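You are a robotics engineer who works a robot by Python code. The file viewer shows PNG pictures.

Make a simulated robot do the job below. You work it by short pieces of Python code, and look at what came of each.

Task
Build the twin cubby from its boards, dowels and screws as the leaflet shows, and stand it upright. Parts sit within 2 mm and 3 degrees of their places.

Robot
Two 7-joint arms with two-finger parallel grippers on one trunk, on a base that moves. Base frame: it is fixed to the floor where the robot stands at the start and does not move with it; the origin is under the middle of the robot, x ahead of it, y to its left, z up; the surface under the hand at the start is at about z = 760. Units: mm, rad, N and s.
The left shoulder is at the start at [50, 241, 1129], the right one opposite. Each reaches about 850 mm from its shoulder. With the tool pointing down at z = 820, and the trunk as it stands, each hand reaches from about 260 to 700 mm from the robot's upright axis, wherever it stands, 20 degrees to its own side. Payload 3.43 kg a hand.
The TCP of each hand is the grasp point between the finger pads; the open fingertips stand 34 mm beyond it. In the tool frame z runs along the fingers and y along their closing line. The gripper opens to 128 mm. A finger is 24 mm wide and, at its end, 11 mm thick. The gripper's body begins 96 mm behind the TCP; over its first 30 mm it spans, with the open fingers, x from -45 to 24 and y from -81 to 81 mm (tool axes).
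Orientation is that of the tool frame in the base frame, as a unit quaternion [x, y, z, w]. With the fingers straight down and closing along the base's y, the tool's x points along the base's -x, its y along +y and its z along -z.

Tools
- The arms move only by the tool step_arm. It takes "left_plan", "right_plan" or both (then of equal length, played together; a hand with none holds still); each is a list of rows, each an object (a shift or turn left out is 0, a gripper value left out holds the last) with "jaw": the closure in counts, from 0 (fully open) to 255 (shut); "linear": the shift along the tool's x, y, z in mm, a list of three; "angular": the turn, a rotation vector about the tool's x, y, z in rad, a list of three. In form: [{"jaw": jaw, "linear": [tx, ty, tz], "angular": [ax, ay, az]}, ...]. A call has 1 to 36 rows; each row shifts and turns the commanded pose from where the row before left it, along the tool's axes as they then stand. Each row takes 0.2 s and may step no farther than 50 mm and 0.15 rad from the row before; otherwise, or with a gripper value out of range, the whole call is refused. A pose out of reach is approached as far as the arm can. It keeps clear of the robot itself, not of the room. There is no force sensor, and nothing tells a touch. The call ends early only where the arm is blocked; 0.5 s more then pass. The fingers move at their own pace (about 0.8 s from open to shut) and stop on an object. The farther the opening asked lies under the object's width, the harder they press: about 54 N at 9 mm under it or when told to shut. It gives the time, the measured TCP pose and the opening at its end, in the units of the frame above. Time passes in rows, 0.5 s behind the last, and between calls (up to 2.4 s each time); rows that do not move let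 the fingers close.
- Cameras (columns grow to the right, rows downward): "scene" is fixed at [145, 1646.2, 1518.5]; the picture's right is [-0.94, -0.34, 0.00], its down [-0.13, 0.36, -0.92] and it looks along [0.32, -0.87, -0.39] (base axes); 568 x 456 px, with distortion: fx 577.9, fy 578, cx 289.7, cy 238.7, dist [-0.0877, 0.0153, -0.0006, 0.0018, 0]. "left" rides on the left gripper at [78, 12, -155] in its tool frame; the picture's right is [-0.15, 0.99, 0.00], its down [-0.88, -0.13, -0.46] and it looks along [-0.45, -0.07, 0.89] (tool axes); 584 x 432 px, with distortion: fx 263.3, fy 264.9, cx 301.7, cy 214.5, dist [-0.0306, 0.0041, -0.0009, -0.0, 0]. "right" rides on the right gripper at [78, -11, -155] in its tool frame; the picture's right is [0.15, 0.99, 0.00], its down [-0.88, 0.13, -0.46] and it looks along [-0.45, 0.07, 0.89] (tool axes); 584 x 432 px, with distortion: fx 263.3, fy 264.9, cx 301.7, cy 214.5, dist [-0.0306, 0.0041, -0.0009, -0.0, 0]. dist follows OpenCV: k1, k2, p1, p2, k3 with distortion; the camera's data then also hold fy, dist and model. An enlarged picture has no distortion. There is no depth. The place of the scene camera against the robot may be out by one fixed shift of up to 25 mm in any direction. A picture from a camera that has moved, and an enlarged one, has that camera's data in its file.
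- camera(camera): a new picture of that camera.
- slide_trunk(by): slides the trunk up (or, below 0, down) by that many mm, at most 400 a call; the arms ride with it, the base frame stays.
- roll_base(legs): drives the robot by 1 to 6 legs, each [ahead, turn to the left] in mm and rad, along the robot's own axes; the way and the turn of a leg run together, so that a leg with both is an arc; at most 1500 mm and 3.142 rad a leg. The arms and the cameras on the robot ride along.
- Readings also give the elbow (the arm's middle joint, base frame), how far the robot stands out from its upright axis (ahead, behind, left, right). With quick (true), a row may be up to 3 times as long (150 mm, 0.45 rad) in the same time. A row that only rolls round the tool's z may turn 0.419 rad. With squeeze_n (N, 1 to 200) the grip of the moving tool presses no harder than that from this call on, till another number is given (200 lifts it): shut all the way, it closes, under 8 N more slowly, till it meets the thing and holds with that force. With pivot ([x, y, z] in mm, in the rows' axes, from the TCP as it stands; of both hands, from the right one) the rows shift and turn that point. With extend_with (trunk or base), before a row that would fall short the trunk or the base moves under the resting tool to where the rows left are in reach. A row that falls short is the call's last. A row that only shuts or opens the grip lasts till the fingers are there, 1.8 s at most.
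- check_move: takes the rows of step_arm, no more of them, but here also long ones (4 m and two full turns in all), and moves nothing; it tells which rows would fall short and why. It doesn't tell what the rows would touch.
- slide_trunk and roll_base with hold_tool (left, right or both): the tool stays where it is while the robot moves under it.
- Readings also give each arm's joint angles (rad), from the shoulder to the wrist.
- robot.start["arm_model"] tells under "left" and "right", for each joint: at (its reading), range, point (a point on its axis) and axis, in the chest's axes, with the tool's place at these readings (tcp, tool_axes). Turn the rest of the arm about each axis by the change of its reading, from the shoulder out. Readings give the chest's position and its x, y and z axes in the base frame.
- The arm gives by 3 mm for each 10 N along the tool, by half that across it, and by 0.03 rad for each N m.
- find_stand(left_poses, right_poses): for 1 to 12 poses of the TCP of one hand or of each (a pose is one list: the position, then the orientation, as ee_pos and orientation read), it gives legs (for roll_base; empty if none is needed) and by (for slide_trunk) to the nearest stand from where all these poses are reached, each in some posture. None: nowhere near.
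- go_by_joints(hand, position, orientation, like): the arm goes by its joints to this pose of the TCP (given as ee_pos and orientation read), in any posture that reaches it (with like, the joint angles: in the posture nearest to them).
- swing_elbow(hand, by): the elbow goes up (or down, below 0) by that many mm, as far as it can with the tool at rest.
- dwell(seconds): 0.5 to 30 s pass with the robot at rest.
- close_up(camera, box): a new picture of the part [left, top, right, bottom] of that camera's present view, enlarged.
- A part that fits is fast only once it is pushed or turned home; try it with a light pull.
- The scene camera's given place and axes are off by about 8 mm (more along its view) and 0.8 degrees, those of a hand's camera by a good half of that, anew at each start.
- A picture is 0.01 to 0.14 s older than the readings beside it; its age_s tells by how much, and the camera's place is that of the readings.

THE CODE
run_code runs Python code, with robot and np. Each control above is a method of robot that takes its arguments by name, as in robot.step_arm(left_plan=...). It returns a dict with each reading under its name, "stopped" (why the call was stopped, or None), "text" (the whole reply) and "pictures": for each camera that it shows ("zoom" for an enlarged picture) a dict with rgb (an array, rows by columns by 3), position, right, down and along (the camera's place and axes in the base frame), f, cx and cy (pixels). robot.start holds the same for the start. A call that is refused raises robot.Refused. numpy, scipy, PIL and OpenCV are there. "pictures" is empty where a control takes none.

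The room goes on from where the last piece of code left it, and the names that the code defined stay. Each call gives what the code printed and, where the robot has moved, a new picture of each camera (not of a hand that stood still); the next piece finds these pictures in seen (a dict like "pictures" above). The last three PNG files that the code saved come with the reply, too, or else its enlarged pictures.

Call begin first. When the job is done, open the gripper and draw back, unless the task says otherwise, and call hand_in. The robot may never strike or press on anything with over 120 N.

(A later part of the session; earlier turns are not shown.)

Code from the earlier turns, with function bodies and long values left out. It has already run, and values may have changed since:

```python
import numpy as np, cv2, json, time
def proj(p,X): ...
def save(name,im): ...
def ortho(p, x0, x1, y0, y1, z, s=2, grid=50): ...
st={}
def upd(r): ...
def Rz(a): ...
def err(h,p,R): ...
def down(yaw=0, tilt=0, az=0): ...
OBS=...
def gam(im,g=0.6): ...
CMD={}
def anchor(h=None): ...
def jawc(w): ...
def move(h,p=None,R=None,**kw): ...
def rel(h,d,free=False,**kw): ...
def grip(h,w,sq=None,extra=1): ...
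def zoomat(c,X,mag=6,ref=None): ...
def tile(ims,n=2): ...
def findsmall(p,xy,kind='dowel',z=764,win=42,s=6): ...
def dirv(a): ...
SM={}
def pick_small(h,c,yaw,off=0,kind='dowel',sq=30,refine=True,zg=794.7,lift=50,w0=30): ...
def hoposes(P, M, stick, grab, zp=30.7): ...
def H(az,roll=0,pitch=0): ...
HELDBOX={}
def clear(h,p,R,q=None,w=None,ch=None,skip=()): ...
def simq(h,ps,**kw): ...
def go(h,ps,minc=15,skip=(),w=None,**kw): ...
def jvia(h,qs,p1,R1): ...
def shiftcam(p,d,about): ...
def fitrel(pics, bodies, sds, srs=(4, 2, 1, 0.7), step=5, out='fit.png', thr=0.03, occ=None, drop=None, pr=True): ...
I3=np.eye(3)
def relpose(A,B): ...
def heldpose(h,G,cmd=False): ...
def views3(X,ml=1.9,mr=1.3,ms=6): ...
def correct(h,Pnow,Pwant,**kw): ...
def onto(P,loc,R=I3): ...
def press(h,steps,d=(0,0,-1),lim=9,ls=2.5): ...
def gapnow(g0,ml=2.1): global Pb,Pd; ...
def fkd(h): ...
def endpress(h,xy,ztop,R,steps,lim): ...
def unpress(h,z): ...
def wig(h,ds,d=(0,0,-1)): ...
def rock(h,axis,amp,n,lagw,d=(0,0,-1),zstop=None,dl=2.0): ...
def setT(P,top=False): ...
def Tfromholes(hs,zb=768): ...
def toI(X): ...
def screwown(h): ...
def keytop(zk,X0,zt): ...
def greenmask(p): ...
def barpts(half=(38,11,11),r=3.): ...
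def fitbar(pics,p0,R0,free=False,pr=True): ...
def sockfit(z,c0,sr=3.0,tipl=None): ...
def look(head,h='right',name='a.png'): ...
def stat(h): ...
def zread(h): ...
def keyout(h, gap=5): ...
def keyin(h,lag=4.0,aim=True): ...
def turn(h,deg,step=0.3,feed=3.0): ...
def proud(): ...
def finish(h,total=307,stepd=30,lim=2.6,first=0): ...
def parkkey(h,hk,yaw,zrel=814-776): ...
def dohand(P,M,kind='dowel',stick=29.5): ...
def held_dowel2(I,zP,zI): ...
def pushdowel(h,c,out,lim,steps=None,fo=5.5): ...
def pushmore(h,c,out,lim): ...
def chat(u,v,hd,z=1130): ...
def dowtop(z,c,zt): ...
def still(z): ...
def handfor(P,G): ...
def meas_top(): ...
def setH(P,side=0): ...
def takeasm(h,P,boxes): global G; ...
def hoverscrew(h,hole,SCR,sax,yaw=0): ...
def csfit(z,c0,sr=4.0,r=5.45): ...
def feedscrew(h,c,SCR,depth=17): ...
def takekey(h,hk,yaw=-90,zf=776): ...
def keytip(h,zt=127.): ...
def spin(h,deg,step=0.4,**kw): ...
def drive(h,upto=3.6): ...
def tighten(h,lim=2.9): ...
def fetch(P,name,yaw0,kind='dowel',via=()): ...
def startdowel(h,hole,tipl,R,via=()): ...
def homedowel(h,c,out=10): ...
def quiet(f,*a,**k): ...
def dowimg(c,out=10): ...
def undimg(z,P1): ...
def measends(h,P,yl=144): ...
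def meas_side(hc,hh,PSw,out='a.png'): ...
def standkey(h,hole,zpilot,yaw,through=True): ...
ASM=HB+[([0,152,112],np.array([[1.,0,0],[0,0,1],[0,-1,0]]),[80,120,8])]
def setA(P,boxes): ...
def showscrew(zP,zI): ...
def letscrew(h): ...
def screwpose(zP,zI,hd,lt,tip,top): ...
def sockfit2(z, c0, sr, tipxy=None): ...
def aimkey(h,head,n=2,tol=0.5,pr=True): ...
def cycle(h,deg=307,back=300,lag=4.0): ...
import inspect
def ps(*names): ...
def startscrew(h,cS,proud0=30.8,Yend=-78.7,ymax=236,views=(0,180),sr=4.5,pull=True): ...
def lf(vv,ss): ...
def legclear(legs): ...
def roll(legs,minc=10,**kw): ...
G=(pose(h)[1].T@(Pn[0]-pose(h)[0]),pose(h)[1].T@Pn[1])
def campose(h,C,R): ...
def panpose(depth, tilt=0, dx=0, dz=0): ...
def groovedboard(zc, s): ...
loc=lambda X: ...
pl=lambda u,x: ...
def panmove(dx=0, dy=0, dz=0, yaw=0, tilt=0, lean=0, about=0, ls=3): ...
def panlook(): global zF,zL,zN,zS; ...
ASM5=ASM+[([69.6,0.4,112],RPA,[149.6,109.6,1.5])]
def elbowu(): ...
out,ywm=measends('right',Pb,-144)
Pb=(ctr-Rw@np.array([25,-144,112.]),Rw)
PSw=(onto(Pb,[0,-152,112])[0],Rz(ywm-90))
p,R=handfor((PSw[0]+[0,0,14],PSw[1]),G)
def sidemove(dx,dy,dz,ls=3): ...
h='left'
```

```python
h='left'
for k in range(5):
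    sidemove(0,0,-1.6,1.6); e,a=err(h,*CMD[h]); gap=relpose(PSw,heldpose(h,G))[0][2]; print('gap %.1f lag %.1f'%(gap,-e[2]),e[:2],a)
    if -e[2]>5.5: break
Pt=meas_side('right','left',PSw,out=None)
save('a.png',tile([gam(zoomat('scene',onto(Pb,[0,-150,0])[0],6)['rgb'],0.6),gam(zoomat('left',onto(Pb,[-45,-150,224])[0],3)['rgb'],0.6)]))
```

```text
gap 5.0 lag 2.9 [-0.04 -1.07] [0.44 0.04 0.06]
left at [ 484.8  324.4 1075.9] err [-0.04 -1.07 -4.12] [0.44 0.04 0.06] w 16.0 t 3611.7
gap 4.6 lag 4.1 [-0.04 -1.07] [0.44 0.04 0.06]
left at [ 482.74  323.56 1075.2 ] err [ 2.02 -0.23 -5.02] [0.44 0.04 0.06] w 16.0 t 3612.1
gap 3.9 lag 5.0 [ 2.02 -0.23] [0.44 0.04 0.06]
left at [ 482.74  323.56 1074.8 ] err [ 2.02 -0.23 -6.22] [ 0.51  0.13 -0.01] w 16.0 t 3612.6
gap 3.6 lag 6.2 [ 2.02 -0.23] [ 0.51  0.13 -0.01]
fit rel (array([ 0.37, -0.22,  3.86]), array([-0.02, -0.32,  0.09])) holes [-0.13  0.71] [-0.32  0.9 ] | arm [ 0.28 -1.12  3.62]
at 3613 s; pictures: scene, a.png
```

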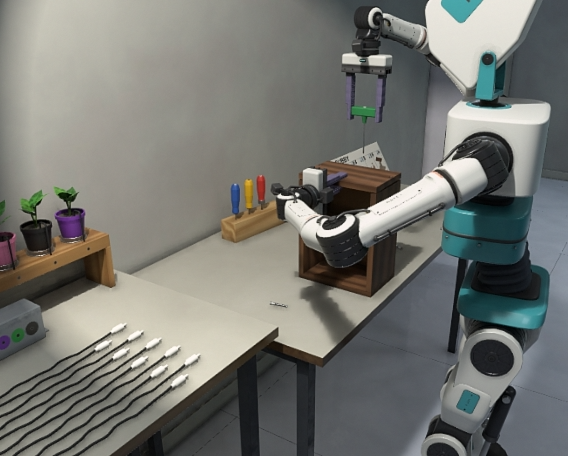

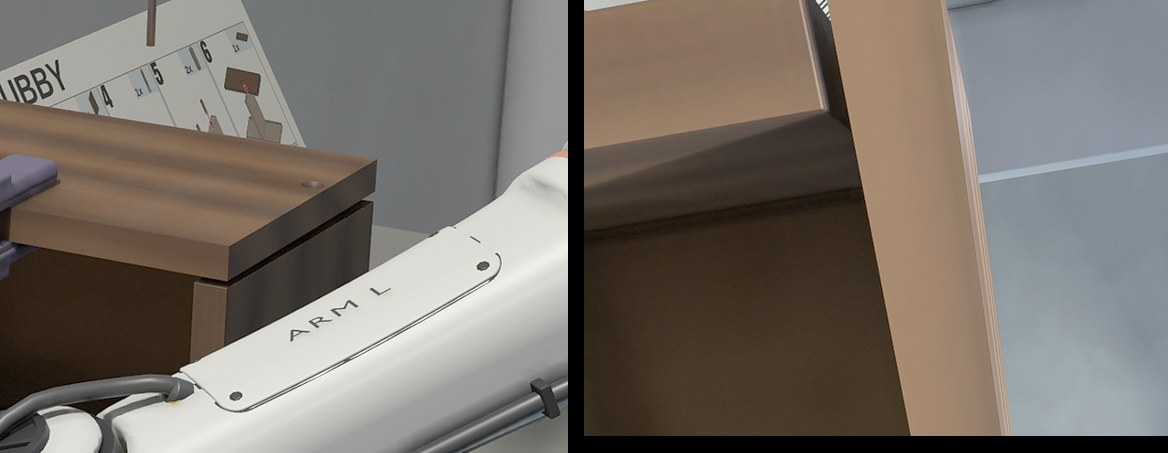

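```python
h='left'
sidemove(0,0,5.7,3); print(err(h,*CMD[h]))
grip(h,44,200,2); HELDBOX[h]=[]; anchor(h)
p,R=CMD[h]; move(h,p-R[:,2]*75,None,ls=15,verbose=False)
ASM6=ASM5+[([0,-152,112],ASM[3][1],[80,120,8])]
OBS.pop('dowels'); setA(Pb,ASM6); OBS['sideR']=(OBS['sideR'][0]+[0,0,4],OBS['sideR'][1],OBS['sideR'][2])
go('right',[([480,20,1265],down(90))],verbose=False)
xy=onto(Pb,[-40,-160,112])[0]; Rp=down(ywm-90)
go(h,[([484,450,1120],H(-90,-60,10)),([484,440,1170],H(-90,-15,45)),(np.r_[xy[:2],1180],Rp)],jaw=jawc(110),w=110,verbose=False)
o=endpress(h,xy[:2],1083.7,Rp,[4,4,3,3,3,2,2],12)
save('a.png',gam(zoomat('scene',onto(Pb,[0,-150,112])[0],5)['rgb'],0.6))
```

```text
(array([ 1.99, -0.14, -0.72]), array([0.26, 0.18, 0.06]))
left grip 43.9
sim ikerr 0.0 clear 46 held-sideR margin 0.03 min|j6| 1.98 end q [ 2.51  0.98 -1.91  1.65 -1.02  1.98 -0.7 ]
sim ikerr 0.0 clear 56 sideR margin 0.29 min|j6| 1.19 end q [ 2.03 -0.01 -1.57  1.22 -1.13  1.72 -0.47]
at 1117.0 lag 2.3 side [ 0.89 -0.29  0.  ] ang [-0.02  0.16  0.26] w 109.7
at 1117.4 lag 6.7 side [ 0.62 -0.46  0.  ] ang [-0.02  0.16  0.26] w 109.7
at 1116.6 lag 8.9 side [-1.03  0.36  0.  ] ang [-0.02  0.16  0.26] w 109.8
at 1116.1 lag 11.4 side [ 0.02 -0.51  0.  ] ang [-0.02  0.16  0.26] w 109.7
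at 1114.6 lag 12.9 side [ 0.14 -0.99  0.  ] ang [-0.02  0.16  0.26] w 109.8
at 3628 s; pictures: scene, right, left, a.png
```

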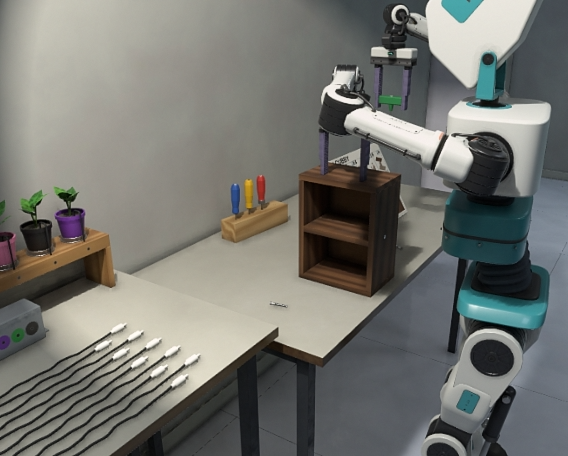

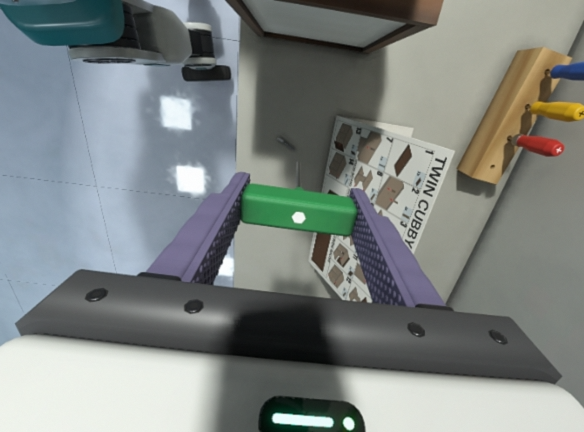

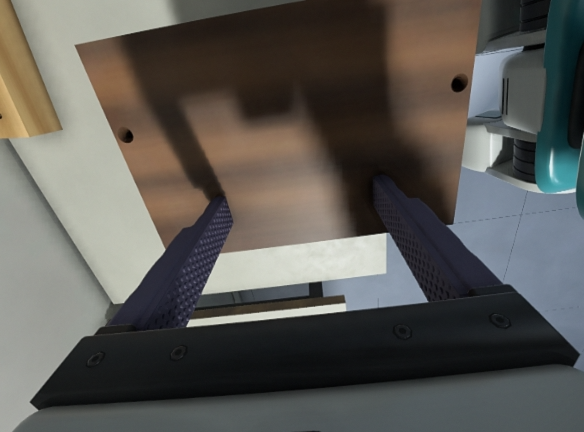

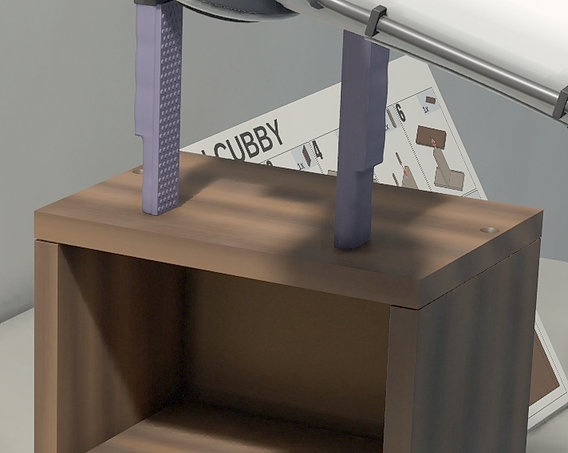

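```python
h='left'
o=press(h,[2.5,2.5,2,2],lim=18.5)
unpress(h,1122); anchor(h); rel(h,[0,0,55],free=True,verbose=False)
setA(Pb,ASM6)
ims=[]
for X in ([-80,-144,224],[-80,-144,0],[0,-144,-8],[80,-144,-8]):
    X=onto(Pb,X)[0]; z=zoomat('scene',X,6); u=proj(z,X[None])[0].round().astype(int); ims.append(cv2.resize(gam(z['rgb'],0.6)[u[1]-60:u[1]+60,u[0]-70:u[0]+70],(560,480),interpolation=cv2.INTER_CUBIC))
save('a.png',tile(ims))
```

```text
at 1114.7 lag 15.5 side [ 0.21 -0.05  0.  ] ang [0.07 0.09 0.26] w 109.8
at 1114.4 lag 17.7 side [ 0.11 -0.07  0.  ] ang [0.16 0.02 0.26] w 109.7
at 1114.3 lag 19.6 side [ 0.11 -0.07  0.  ] ang [0.16 0.02 0.26] w 109.7
at 3632 s; pictures: scene, left, a.png
```

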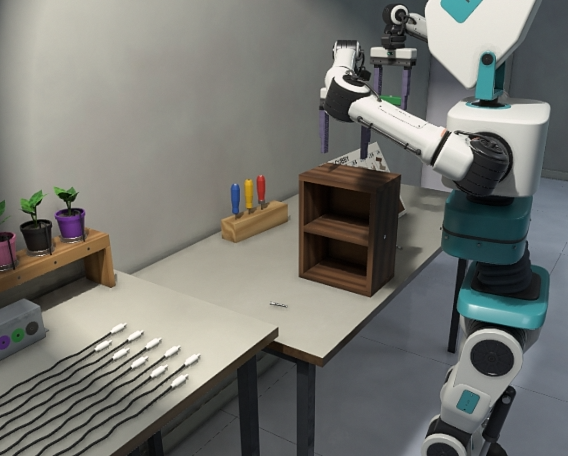

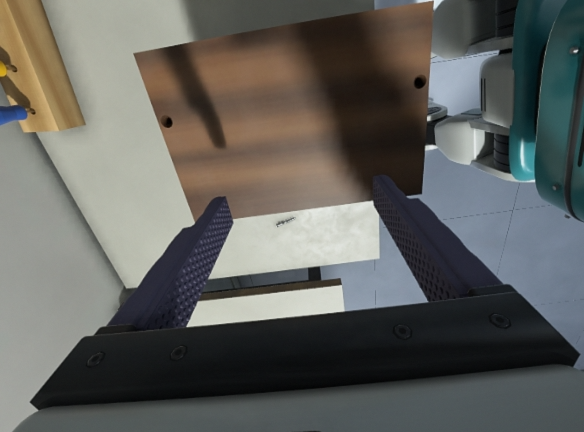

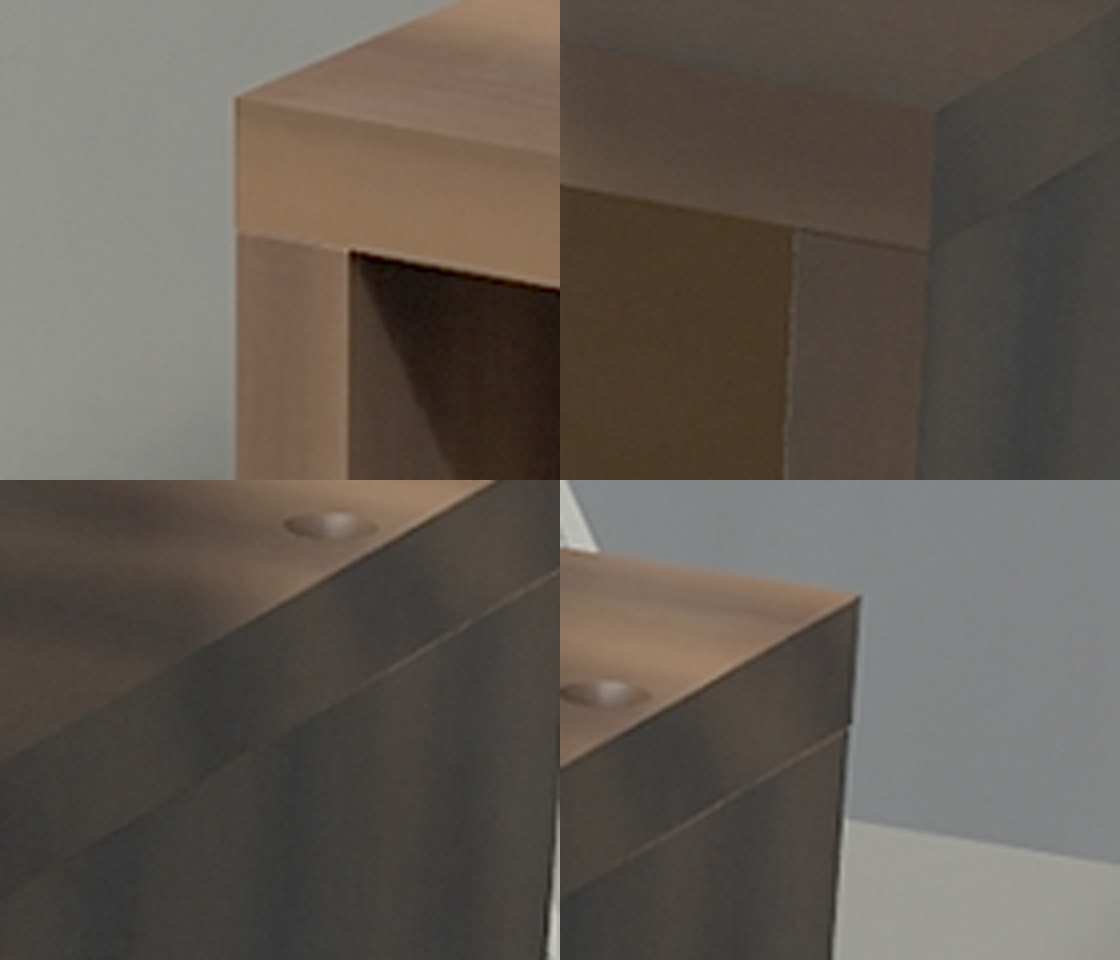

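```python
ps('hoverscrew','feedscrew')
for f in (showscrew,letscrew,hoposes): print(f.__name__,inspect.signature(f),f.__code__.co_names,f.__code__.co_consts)
go('left',[([450,450,1220],down(-30))],w=110,jaw=jawc(50),verbose=False)
h='right'
hNear=onto(Pb,[25,-160,0])[0]; hFar=onto(Pb,[25,-160,224])[0]; print(hNear,hFar)
go(h,[([420,120,1260],down(90)),(hNear+[0,-8,165],down(90))],verbose=False)
hk,dep=standkey(h,hNear,1064,90,through=True)
save('a.png',look(hk,h,None))
```

```text
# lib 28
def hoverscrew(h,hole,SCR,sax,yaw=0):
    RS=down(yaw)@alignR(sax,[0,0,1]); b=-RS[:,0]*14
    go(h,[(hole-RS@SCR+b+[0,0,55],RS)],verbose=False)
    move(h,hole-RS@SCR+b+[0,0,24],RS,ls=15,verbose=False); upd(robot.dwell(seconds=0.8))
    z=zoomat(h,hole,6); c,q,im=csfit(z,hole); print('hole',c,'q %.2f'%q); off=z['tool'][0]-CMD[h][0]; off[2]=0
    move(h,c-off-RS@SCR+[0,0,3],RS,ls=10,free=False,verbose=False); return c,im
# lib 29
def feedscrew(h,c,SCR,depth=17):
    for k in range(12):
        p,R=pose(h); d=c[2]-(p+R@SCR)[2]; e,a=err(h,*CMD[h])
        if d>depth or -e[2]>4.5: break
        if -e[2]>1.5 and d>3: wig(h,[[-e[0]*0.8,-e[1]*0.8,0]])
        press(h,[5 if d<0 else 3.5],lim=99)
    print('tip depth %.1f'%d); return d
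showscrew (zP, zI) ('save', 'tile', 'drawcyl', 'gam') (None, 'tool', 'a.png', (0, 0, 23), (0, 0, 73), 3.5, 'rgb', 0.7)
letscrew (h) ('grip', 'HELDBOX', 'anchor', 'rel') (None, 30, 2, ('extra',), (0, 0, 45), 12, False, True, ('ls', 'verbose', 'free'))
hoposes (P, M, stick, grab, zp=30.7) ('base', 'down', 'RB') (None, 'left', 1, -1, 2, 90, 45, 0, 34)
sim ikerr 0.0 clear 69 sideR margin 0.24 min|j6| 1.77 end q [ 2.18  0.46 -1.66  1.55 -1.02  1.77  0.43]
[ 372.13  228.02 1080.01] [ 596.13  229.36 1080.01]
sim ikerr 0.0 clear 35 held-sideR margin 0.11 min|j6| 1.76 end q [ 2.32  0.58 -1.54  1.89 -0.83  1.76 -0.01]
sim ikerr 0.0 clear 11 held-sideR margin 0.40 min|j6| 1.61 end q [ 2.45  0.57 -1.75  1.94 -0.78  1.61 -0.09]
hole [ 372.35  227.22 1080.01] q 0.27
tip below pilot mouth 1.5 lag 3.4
at 3643 s; pictures: scene, right, left, park.png, a.png
```

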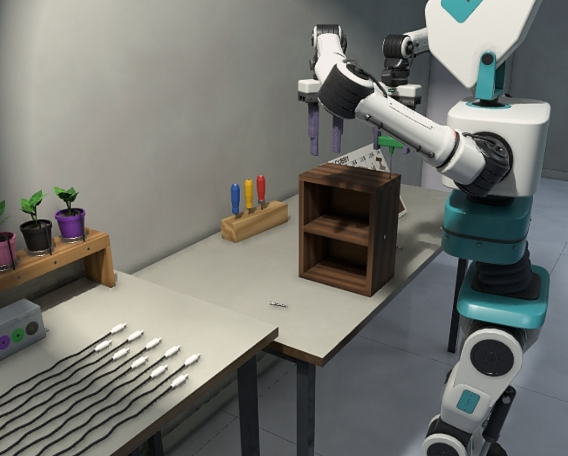

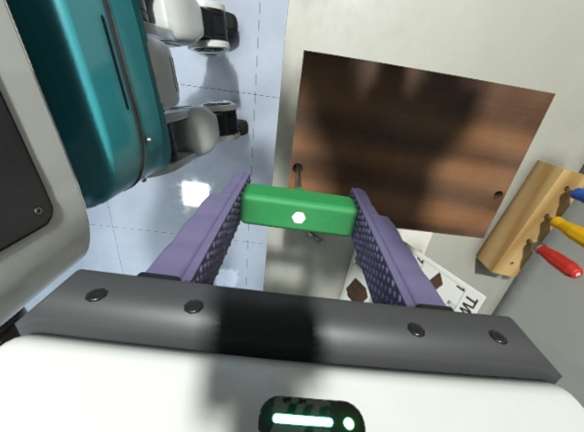

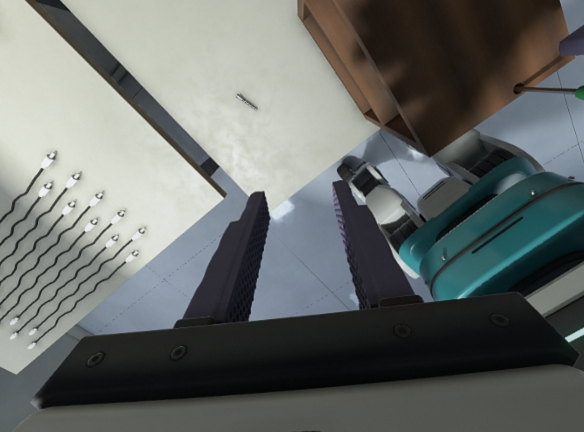

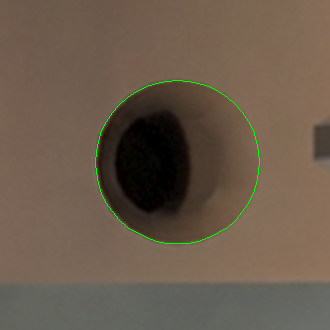

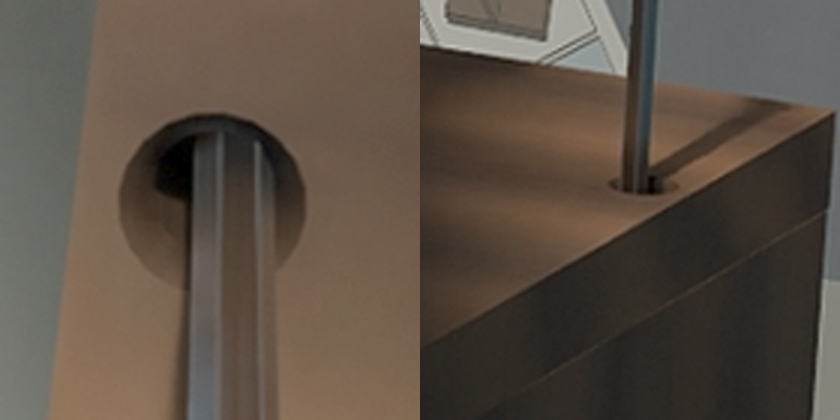

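```python
h='right'
wig(h,[[0,0,5.5],[-1.2,-0.6,0]]); upd(robot.dwell(seconds=0.5)); i1=look(hk,h,None)
wig(h,[[0,0,-2.5],[0,0,-2.5]])
save('a.png',tile([i1,look(hk,h,None)],1))
```

```text
cmd [ 372.84  229.73 1191.57] at [ 374.49  228.79 1191.  ] lag -0.6 side [-1.66  0.95  0.  ] ang [0.1  0.07 0.14]
cmd [ 371.64  229.13 1191.57] at [ 373.55  228.86 1192.4 ] lag 0.8 side [-1.91  0.28  0.  ] ang [0.01 0.14 0.14]
cmd [ 371.64  229.13 1189.07] at [ 372.72  229.68 1190.1 ] lag 1.0 side [-1.08 -0.54  0.  ] ang [0.1  0.07 0.14]
cmd [ 371.64  229.13 1186.57] at [ 372.23  229.55 1190.1 ] lag 3.5 side [-0.6  -0.42  0.  ] ang [-0.08  0.21  0.14]
at 3646 s; pictures: scene, a.png
```

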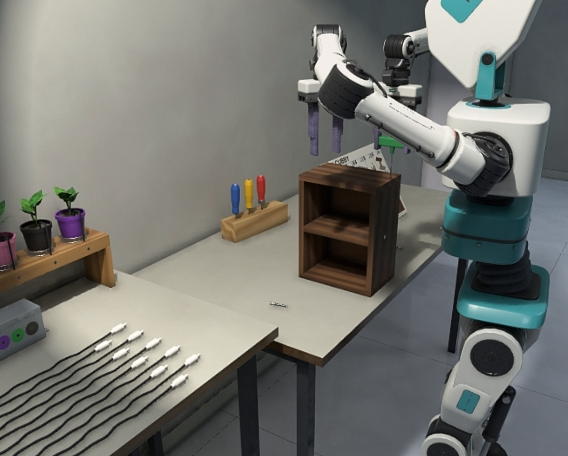

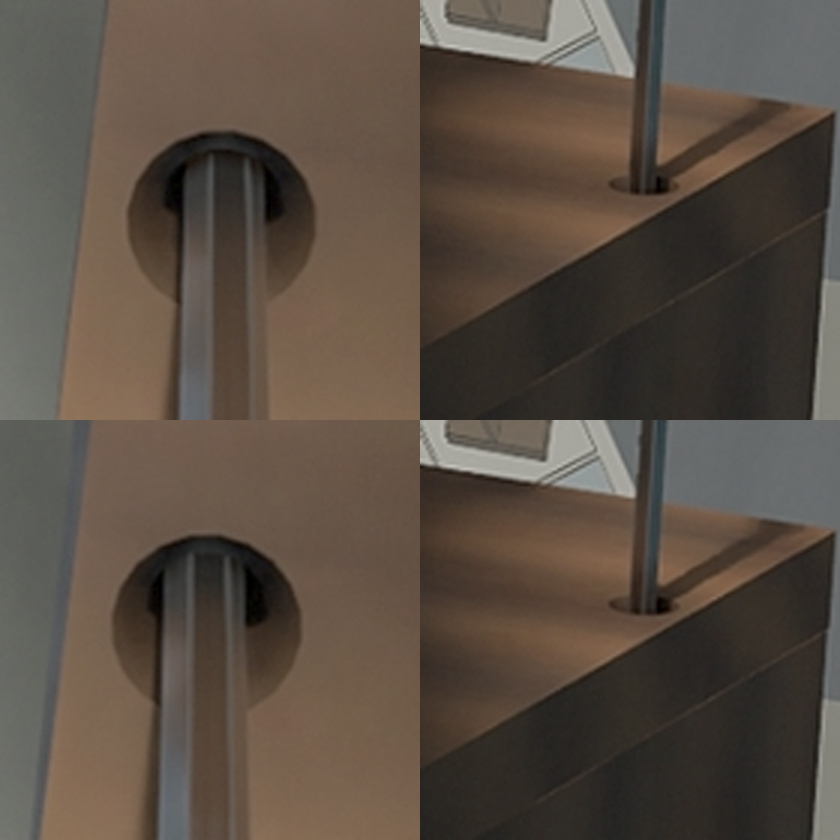

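```python
h='right'
wig(h,[[0,0,5.2],[0.3,-1.3,0]]); upd(robot.dwell(seconds=0.5)); i1=look(hk,h,None)
wig(h,[[0,0,-2.5],[0,0,-2.5]])
save('a.png',tile([i1,look(hk,h,None)],1))
```

```text
cmd [ 371.64  229.13 1191.77] at [ 372.31  229.68 1190.7 ] lag -1.1 side [-0.67 -0.54  0.  ] ang [ 0.03 -0.02  0.23]
cmd [ 371.94  227.83 1191.77] at [ 373.69  228.69 1192.4 ] lag 0.6 side [-1.76 -0.85  0.  ] ang [0.01 0.14 0.23]
cmd [ 371.94  227.83 1189.27] at [ 373.38  228.3  1188.9 ] lag -0.4 side [-1.44 -0.46  0.  ] ang [0.01 0.14 0.23]
cmd [ 371.94  227.83 1186.77] at [ 372.07  227.35 1187.7 ] lag 0.9 side [-0.14  0.49  0.  ] ang [0.01 0.14 0.23]
at 3650 s; pictures: scene, right, a.png
```

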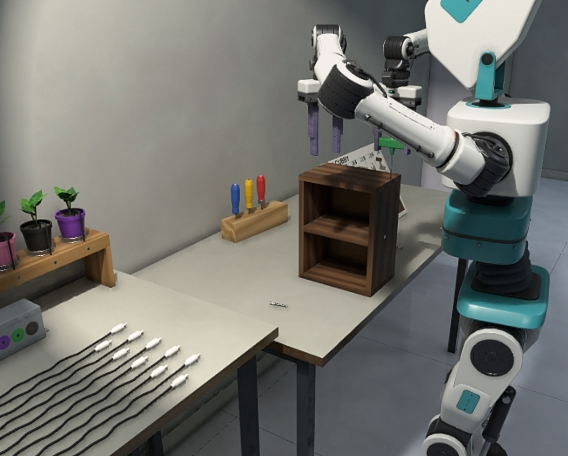

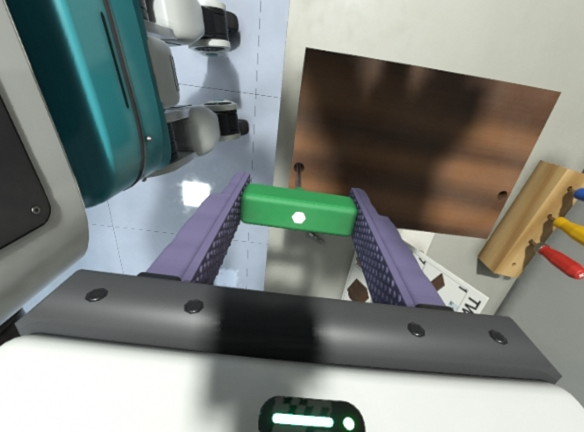

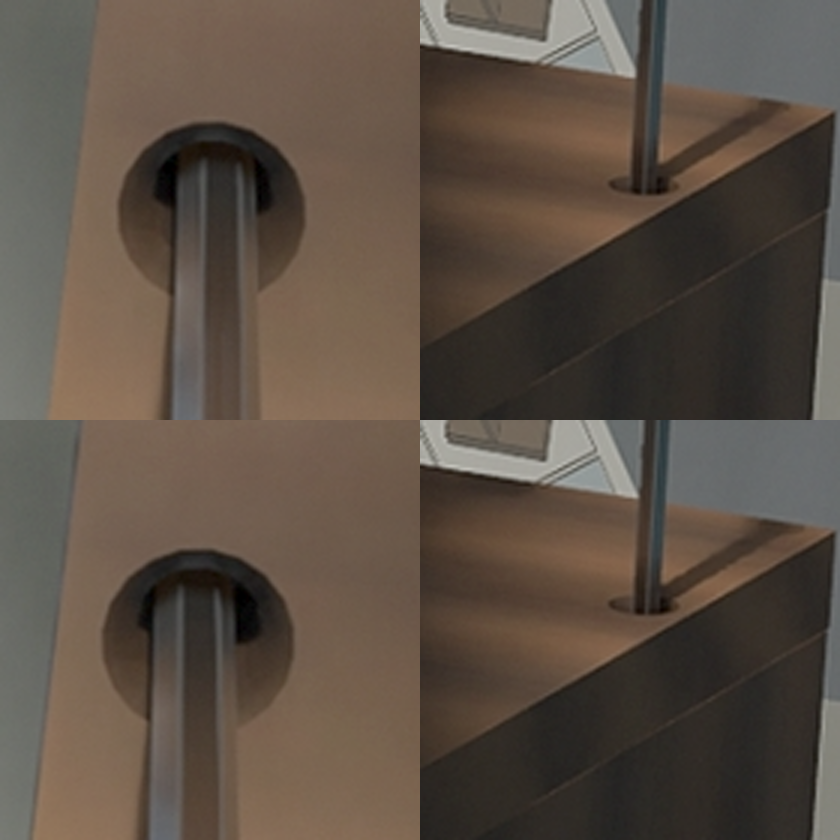

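```python
h='right'
wig(h,[[0.3,0.2,0]])
o=press(h,[5,6,6,6,5,3,2,1.5,1.5],lim=3)
dep=1064-(zread(h)-126.3); print('depth',dep)
assert dep>33
grip(h,105,200,2); HELDBOX[h]=[]; anchor(h); zkey=zread(h); rel(h,[0,0,75],ls=15,verbose=False,free=True)
OBS['key']=(np.r_[hk[:2],1118],Rz(0.4),[40,12,54]); print(zkey)
go(h,[([400,110,1235],down(90)),([450,-20,1220],down(70))],w=105,jaw=jawc(50),verbose=False)
print(SM)
fetch('left','s3',0,'screw',via=[([480,520,1000],down(18))])
```

```text
cmd [ 372.24  228.03 1186.77] at [ 371.98  227.32 1187.6 ] lag 0.8 side [0.26 0.71 0.  ] ang [0.01 0.14 0.23]
at 1182.6 lag 0.8 side [-1.1   0.78  0.  ] ang [0.01 0.14 0.23] w 74.9
at 1177.0 lag 1.2 side [-0.34 -0.16  0.  ] ang [0.01 0.14 0.23] w 74.9
at 1169.6 lag -0.2 side [-0.93  0.51  0.  ] ang [0.01 0.14 0.23] w 74.9
at 1164.0 lag 0.2 side [-1.1  -0.05  0.  ] ang [0.01 0.14 0.23] w 74.9
at 1158.6 lag -0.2 side [-0.44 -1.43  0.  ] ang [0.01 0.14 0.23] w 74.9
at 1156.3 lag 0.5 side [-1.07  0.27  0.  ] ang [0.01 0.14 0.23] w 74.9
at 1154.4 lag 0.6 side [-1.89 -0.56  0.  ] ang [0.01 0.14 0.23] w 74.9
at 1151.9 lag -0.4 side [-0.49 -0.41  0.  ] ang [0.01 0.14 0.23] w 74.9
at 1151.8 lag 1.0 side [-0.39 -0.38  0.  ] ang [0.01 0.14 0.23] w 74.9
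depth 38.5
right grip 104.7
1151.6
sim ikerr 0.0 clear 24 key margin 0.03 min|j6| 1.89 end q [ 2.53  1.19 -1.94  1.86 -1.08  1.98 -0.35]
{'s3': (array([549.83, 515.88]), np.float64(18.601817519331558)), 's6': (array([451., -42.]), 152.0)}
sim ikerr 0.0 clear 76 table margin 0.57 min|j6| 1.28 end q [ 1.47  0.45 -1.8   1.32 -1.59  1.28  1.03]
sim ikerr 0.0 clear 89 div margin 0.65 min|j6| 1.13 end q [ 1.39  0.38 -1.91  1.19 -1.58  1.13  0.99]
screw [549.52 513.95] ang 16.6 len 49.4 wid 3.9
left at [545.49 512.21 795.5 ] err [-0.28  0.46 -0.8 ] [-0.03  0.11 -0.12] w 30.0 t 3667.0
left grip 5.4
width after lift 5.4
at 3670 s; pictures: scene, right, left, find.png
```

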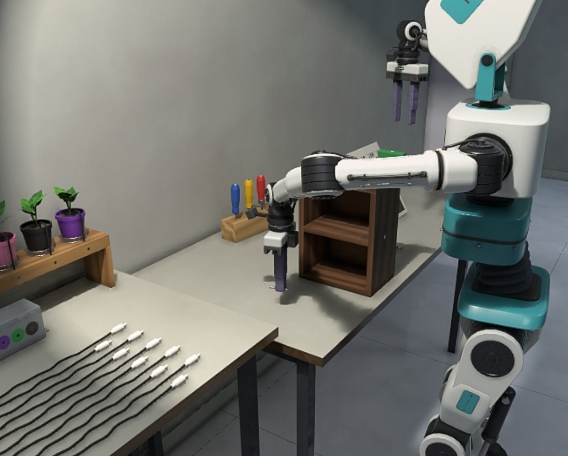

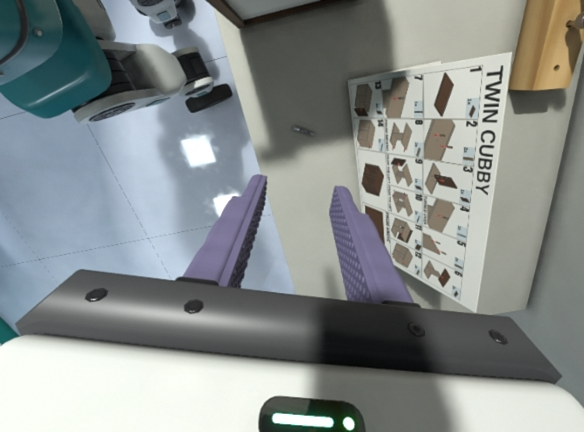

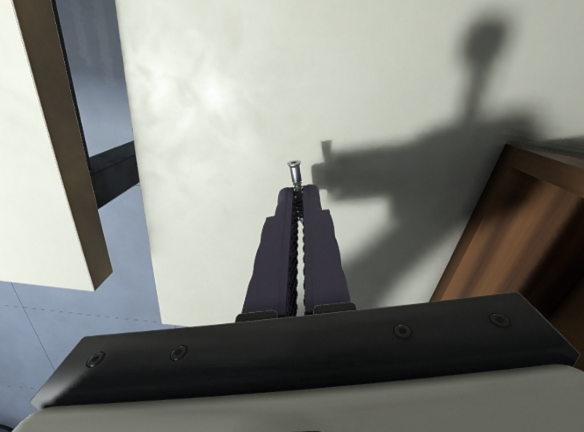

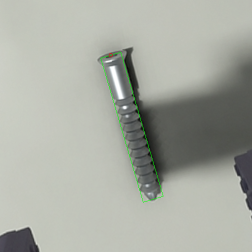

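```python
M=[440,10,1210]
zP,zI=dohand('left',M,'screw',29.3)
showscrew(zP,zI)
```

```text
sim ikerr 0.0 clear 95 key margin 0.61 min|j6| 1.40 end q [ 2.05  0.79 -1.44  1.56 -0.73  1.4   0.95]
sim ikerr 0.0 clear 87 sideR margin 0.17 min|j6| 1.36 end q [ 1.73  0.81 -1.19  1.72 -0.96  1.36 -0.54]
right grip 8.4
left grip 26.5
at 3686 s; pictures: scene, right, left, a.png
```

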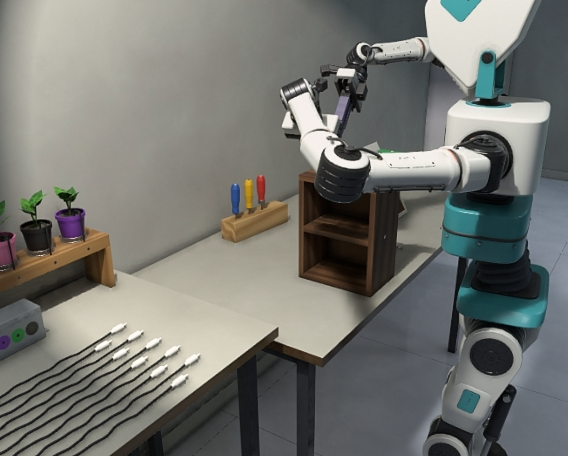

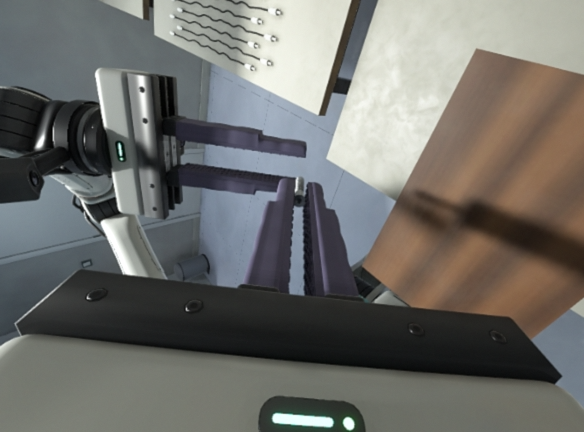

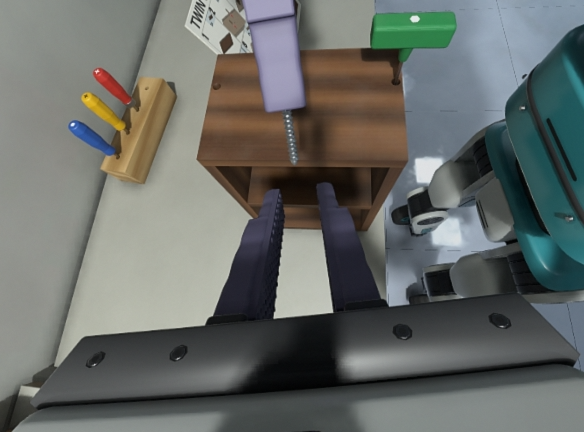

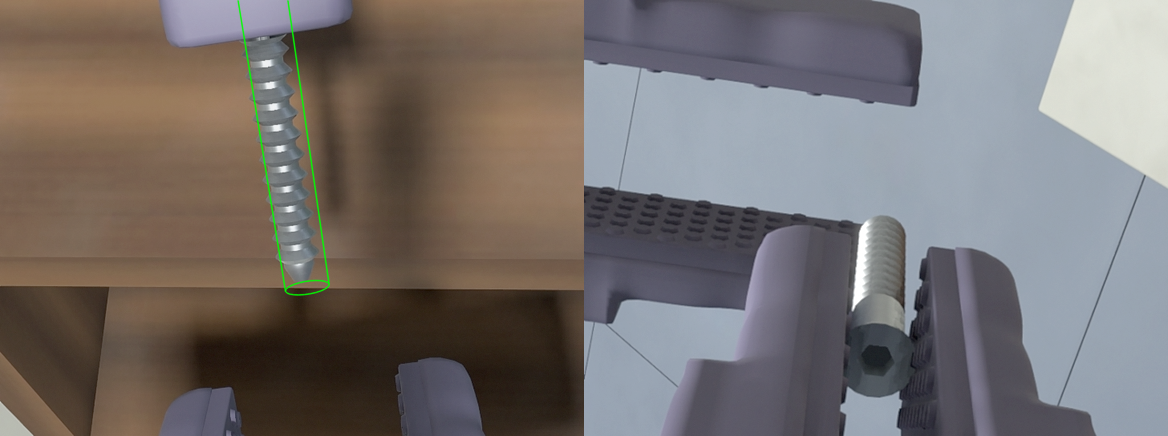

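```python
SCR,sax=screwpose(zP,zI,[294,360],[298,239],[301,283],[263,42]); print(SCR,sax)
p,R=CMD['left']; go('left',[(p-R[:,2]*50+[0,50,0],R),([430,560,1190],down(-30))],verbose=False,minc=5)
h='right'; HELDBOX[h]=[(np.array([0,0,50.]),I3,[4,4,24])]
go(h,[([540,270,1230],down(0))],verbose=False)
cFar,im=hoverscrew(h,hFar,SCR,sax,0)
upd(robot.dwell(seconds=0.6)); save('a.png',tile([im,look(cFar,h,None)],1))
```

```text
own head [-0.12  0.51 22.97] tip [ 0.24  0.88 72.47] other: tip [ 0.86  0.88 72.47] top [ 0.88  0.22 36.1 ]
[ 0.42  0.88 72.47] [0.   0.01 1.  ]
sim ikerr 0.0 clear 54 other hand margin 0.15 min|j6| 1.45 end q [ 2.05  0.79 -1.56  1.72 -1.17  1.85  0.3 ]
sim ikerr 0.0 clear 75 held-sideR margin 0.27 min|j6| 1.73 end q [ 2.22  0.28 -1.82  1.23 -0.97  1.73  1.08]
sim ikerr 0.0 clear 53 held-sideR margin 0.36 min|j6| 1.64 end q [ 2.26  0.32 -2.05  1.17 -0.88  1.64  0.88]
hole [ 596.54  228.24 1080.01] q 0.33
at 3695 s; pictures: scene, right, left, a.png
```

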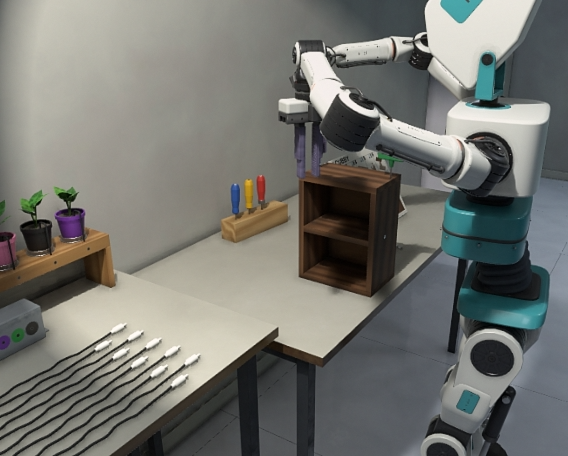

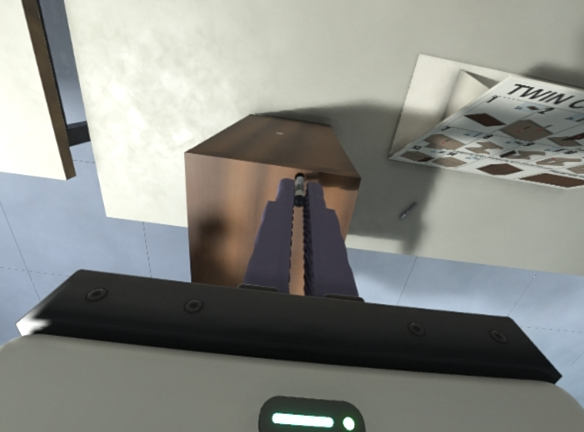

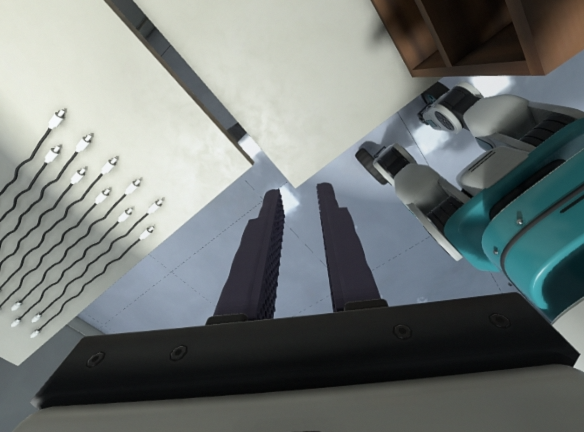

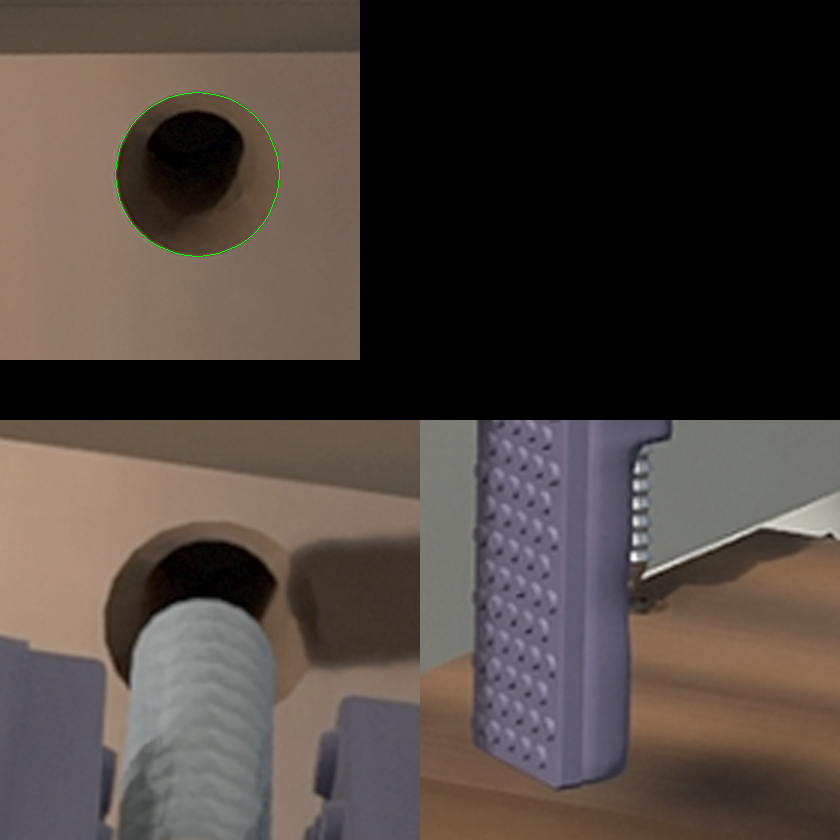

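```python
go('left',[([420,640,1100],down(-30))],verbose=False)
h='right'
d=feedscrew(h,cFar,SCR); save('a.png',look(cFar+[0,0,10],h,None))
```

```text
sim ikerr 0.0 clear 185 other hand margin 0.27 min|j6| 1.74 end q [ 1.91  1.04 -1.64  1.84 -1.35  1.74  0.12]
at 1150.3 lag -0.2 side [ 1.54 -0.98  0.  ] ang [-0.02  0.15 -0.29] w 8.4
at 1146.8 lag -0.2 side [ 0.79 -0.87  0.  ] ang [-0.02  0.15 -0.29] w 8.4
at 1143.4 lag -0.1 side [1.14 0.57 0.  ] ang [-0.02  0.15 -0.29] w 8.4
at 1139.6 lag -0.4 side [0.1  0.61 0.  ] ang [ 0.09  0.16 -0.29] w 8.4
at 1137.7 lag 1.2 side [ 1.03 -0.19  0.  ] ang [-0.02  0.15 -0.29] w 8.4
at 1134.5 lag 1.5 side [ 0.91 -0.94  0.  ] ang [-0.02  0.15 -0.29] w 8.4
tip depth 18.0
at 3700 s; pictures: scene, right, left, a.png
```

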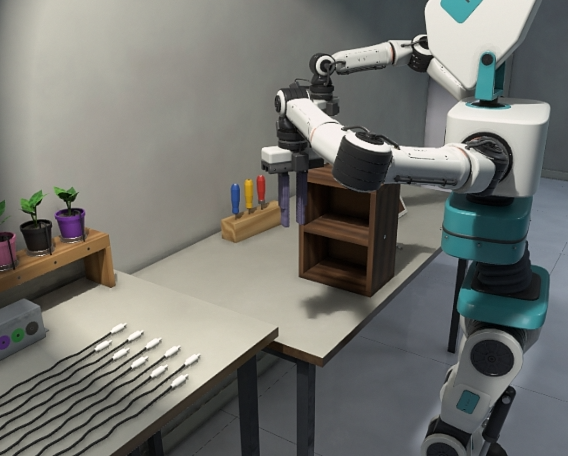

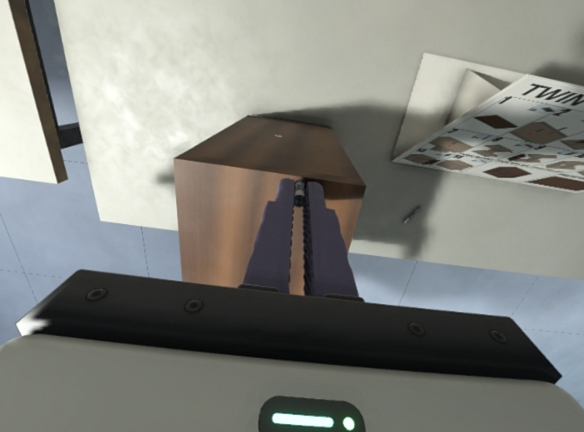

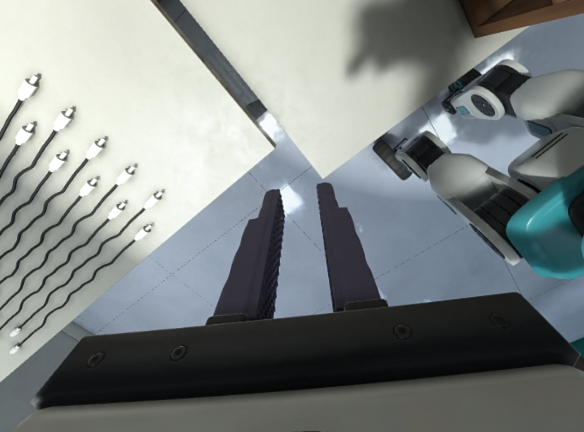

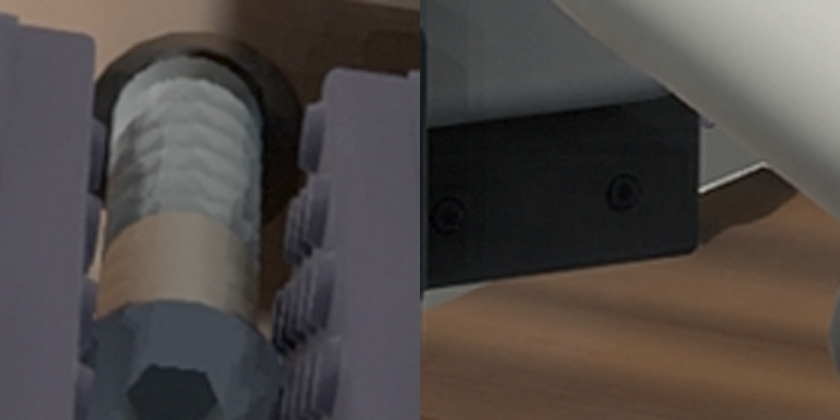

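```python
h='right'
letscrew(h); OBS['screwF']=(cFar+[0,0,16],I3,[6,6,16])
upd(robot.dwell(seconds=0.5)); i1=gam(zoomat(h,cFar+[0,0,20],6)['rgb'],0.7)
go(h,[([560,120,1210],down(30)),([480,-20,1180],down(90))],verbose=False,w=30)
go('left',[([430,560,1250],down(-30))],verbose=False)
c,a=SM['s6']; p=np.r_[c,0]-dirv(a)*4.5
go(h,[([450,-45,1000],down(a)),(p+[0,0,870],down(a))],jaw=jawc(50),w=50,verbose=False,squeeze_n=200)
upd(robot.dwell(seconds=0.5)); z=zoomat(h,[*c,764],3); c2,a2,im=findsmall(z,c,'screw')
save('a.png',tile([i1,cv2.resize(im,(432,432))])); save('b.png',ortho(z,411,491,-87,3,764,8,10))
```

```text
right grip 30.5
sim ikerr 0.0 clear 40 screwF margin 0.03 min|j6| 1.79 end q [ 2.12  1.21 -1.6   1.85 -1.23  1.98 -0.7 ]
sim ikerr 0.0 clear 240 sideR margin 0.06 min|j6| 1.95 end q [ 2.17  0.72 -1.57  1.58 -1.09  1.95  0.26]
sim ikerr 0.0 clear 76 table margin 0.38 min|j6| 1.26 end q [ 1.19  1.41 -1.57  2.04 -1.8   1.26 -1.82]
screw [451.58 -42.95] ang -28.2 len 44.7 wid 4.3
at 3712 s; pictures: scene, right, left, a.png, b.png
```

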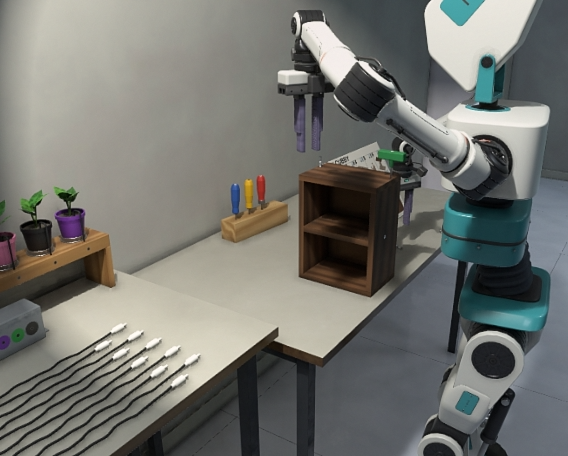

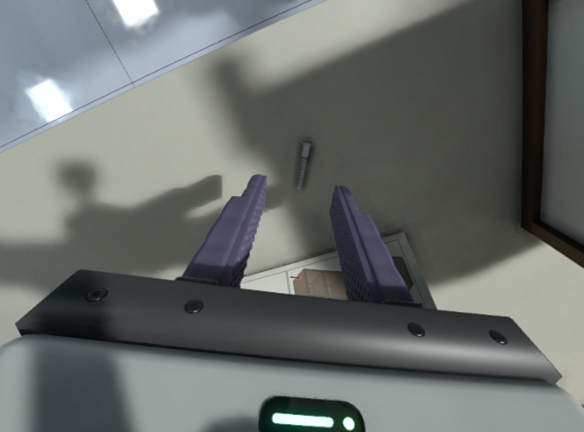

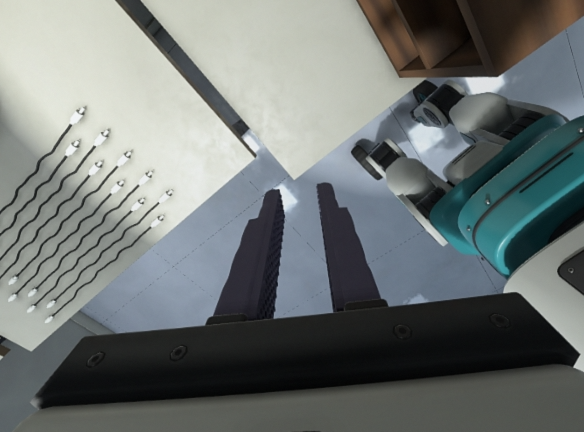

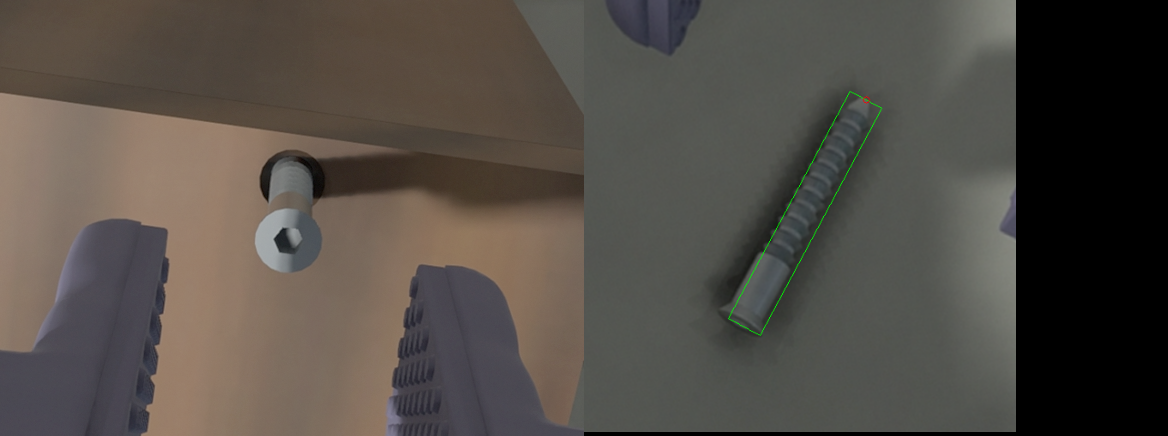

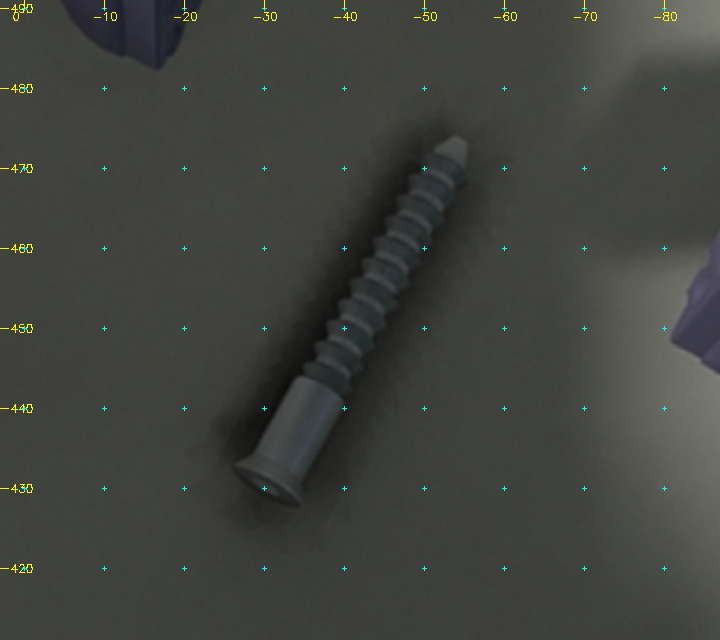

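```python
pick_small('right',np.array([451.85,-42.35]),150.9,off=4.5,kind='screw',sq=40,refine=False); SM.pop('s6')
assert 4.5<st['right_gripper_width']<8
go('right',[([450,-30,1000],down(130)),([450,0,1190],down(100))],verbose=False)
M=[440,10,1215]
zP,zI=dohand('right',M,'screw',29.3)
showscrew(zP,zI)
```

```text
right at [457.32 -44.73 795.3 ] err [-1.54  0.19 -0.6 ] [0.01 0.11 0.29] w 30.2 t 3717.6
right grip 5.5
width after lift 5.5
sim ikerr 0.0 clear 89 table margin 0.03 min|j6| 1.60 end q [ 2.23  1.21 -1.65  1.94 -1.14  1.98 -0.77]
sim ikerr 0.0 clear 216 key margin 0.57 min|j6| 1.43 end q [ 2.04  0.81 -1.42  1.54 -0.73  1.43  0.94]
sim ikerr 0.0 clear 58 key margin 0.03 min|j6| 1.29 end q [ 1.86  0.79 -1.35  1.7  -0.88  1.29 -0.56]
left grip 8.4
right grip 26.5
at 3737 s; pictures: scene, right, left, a.png
```

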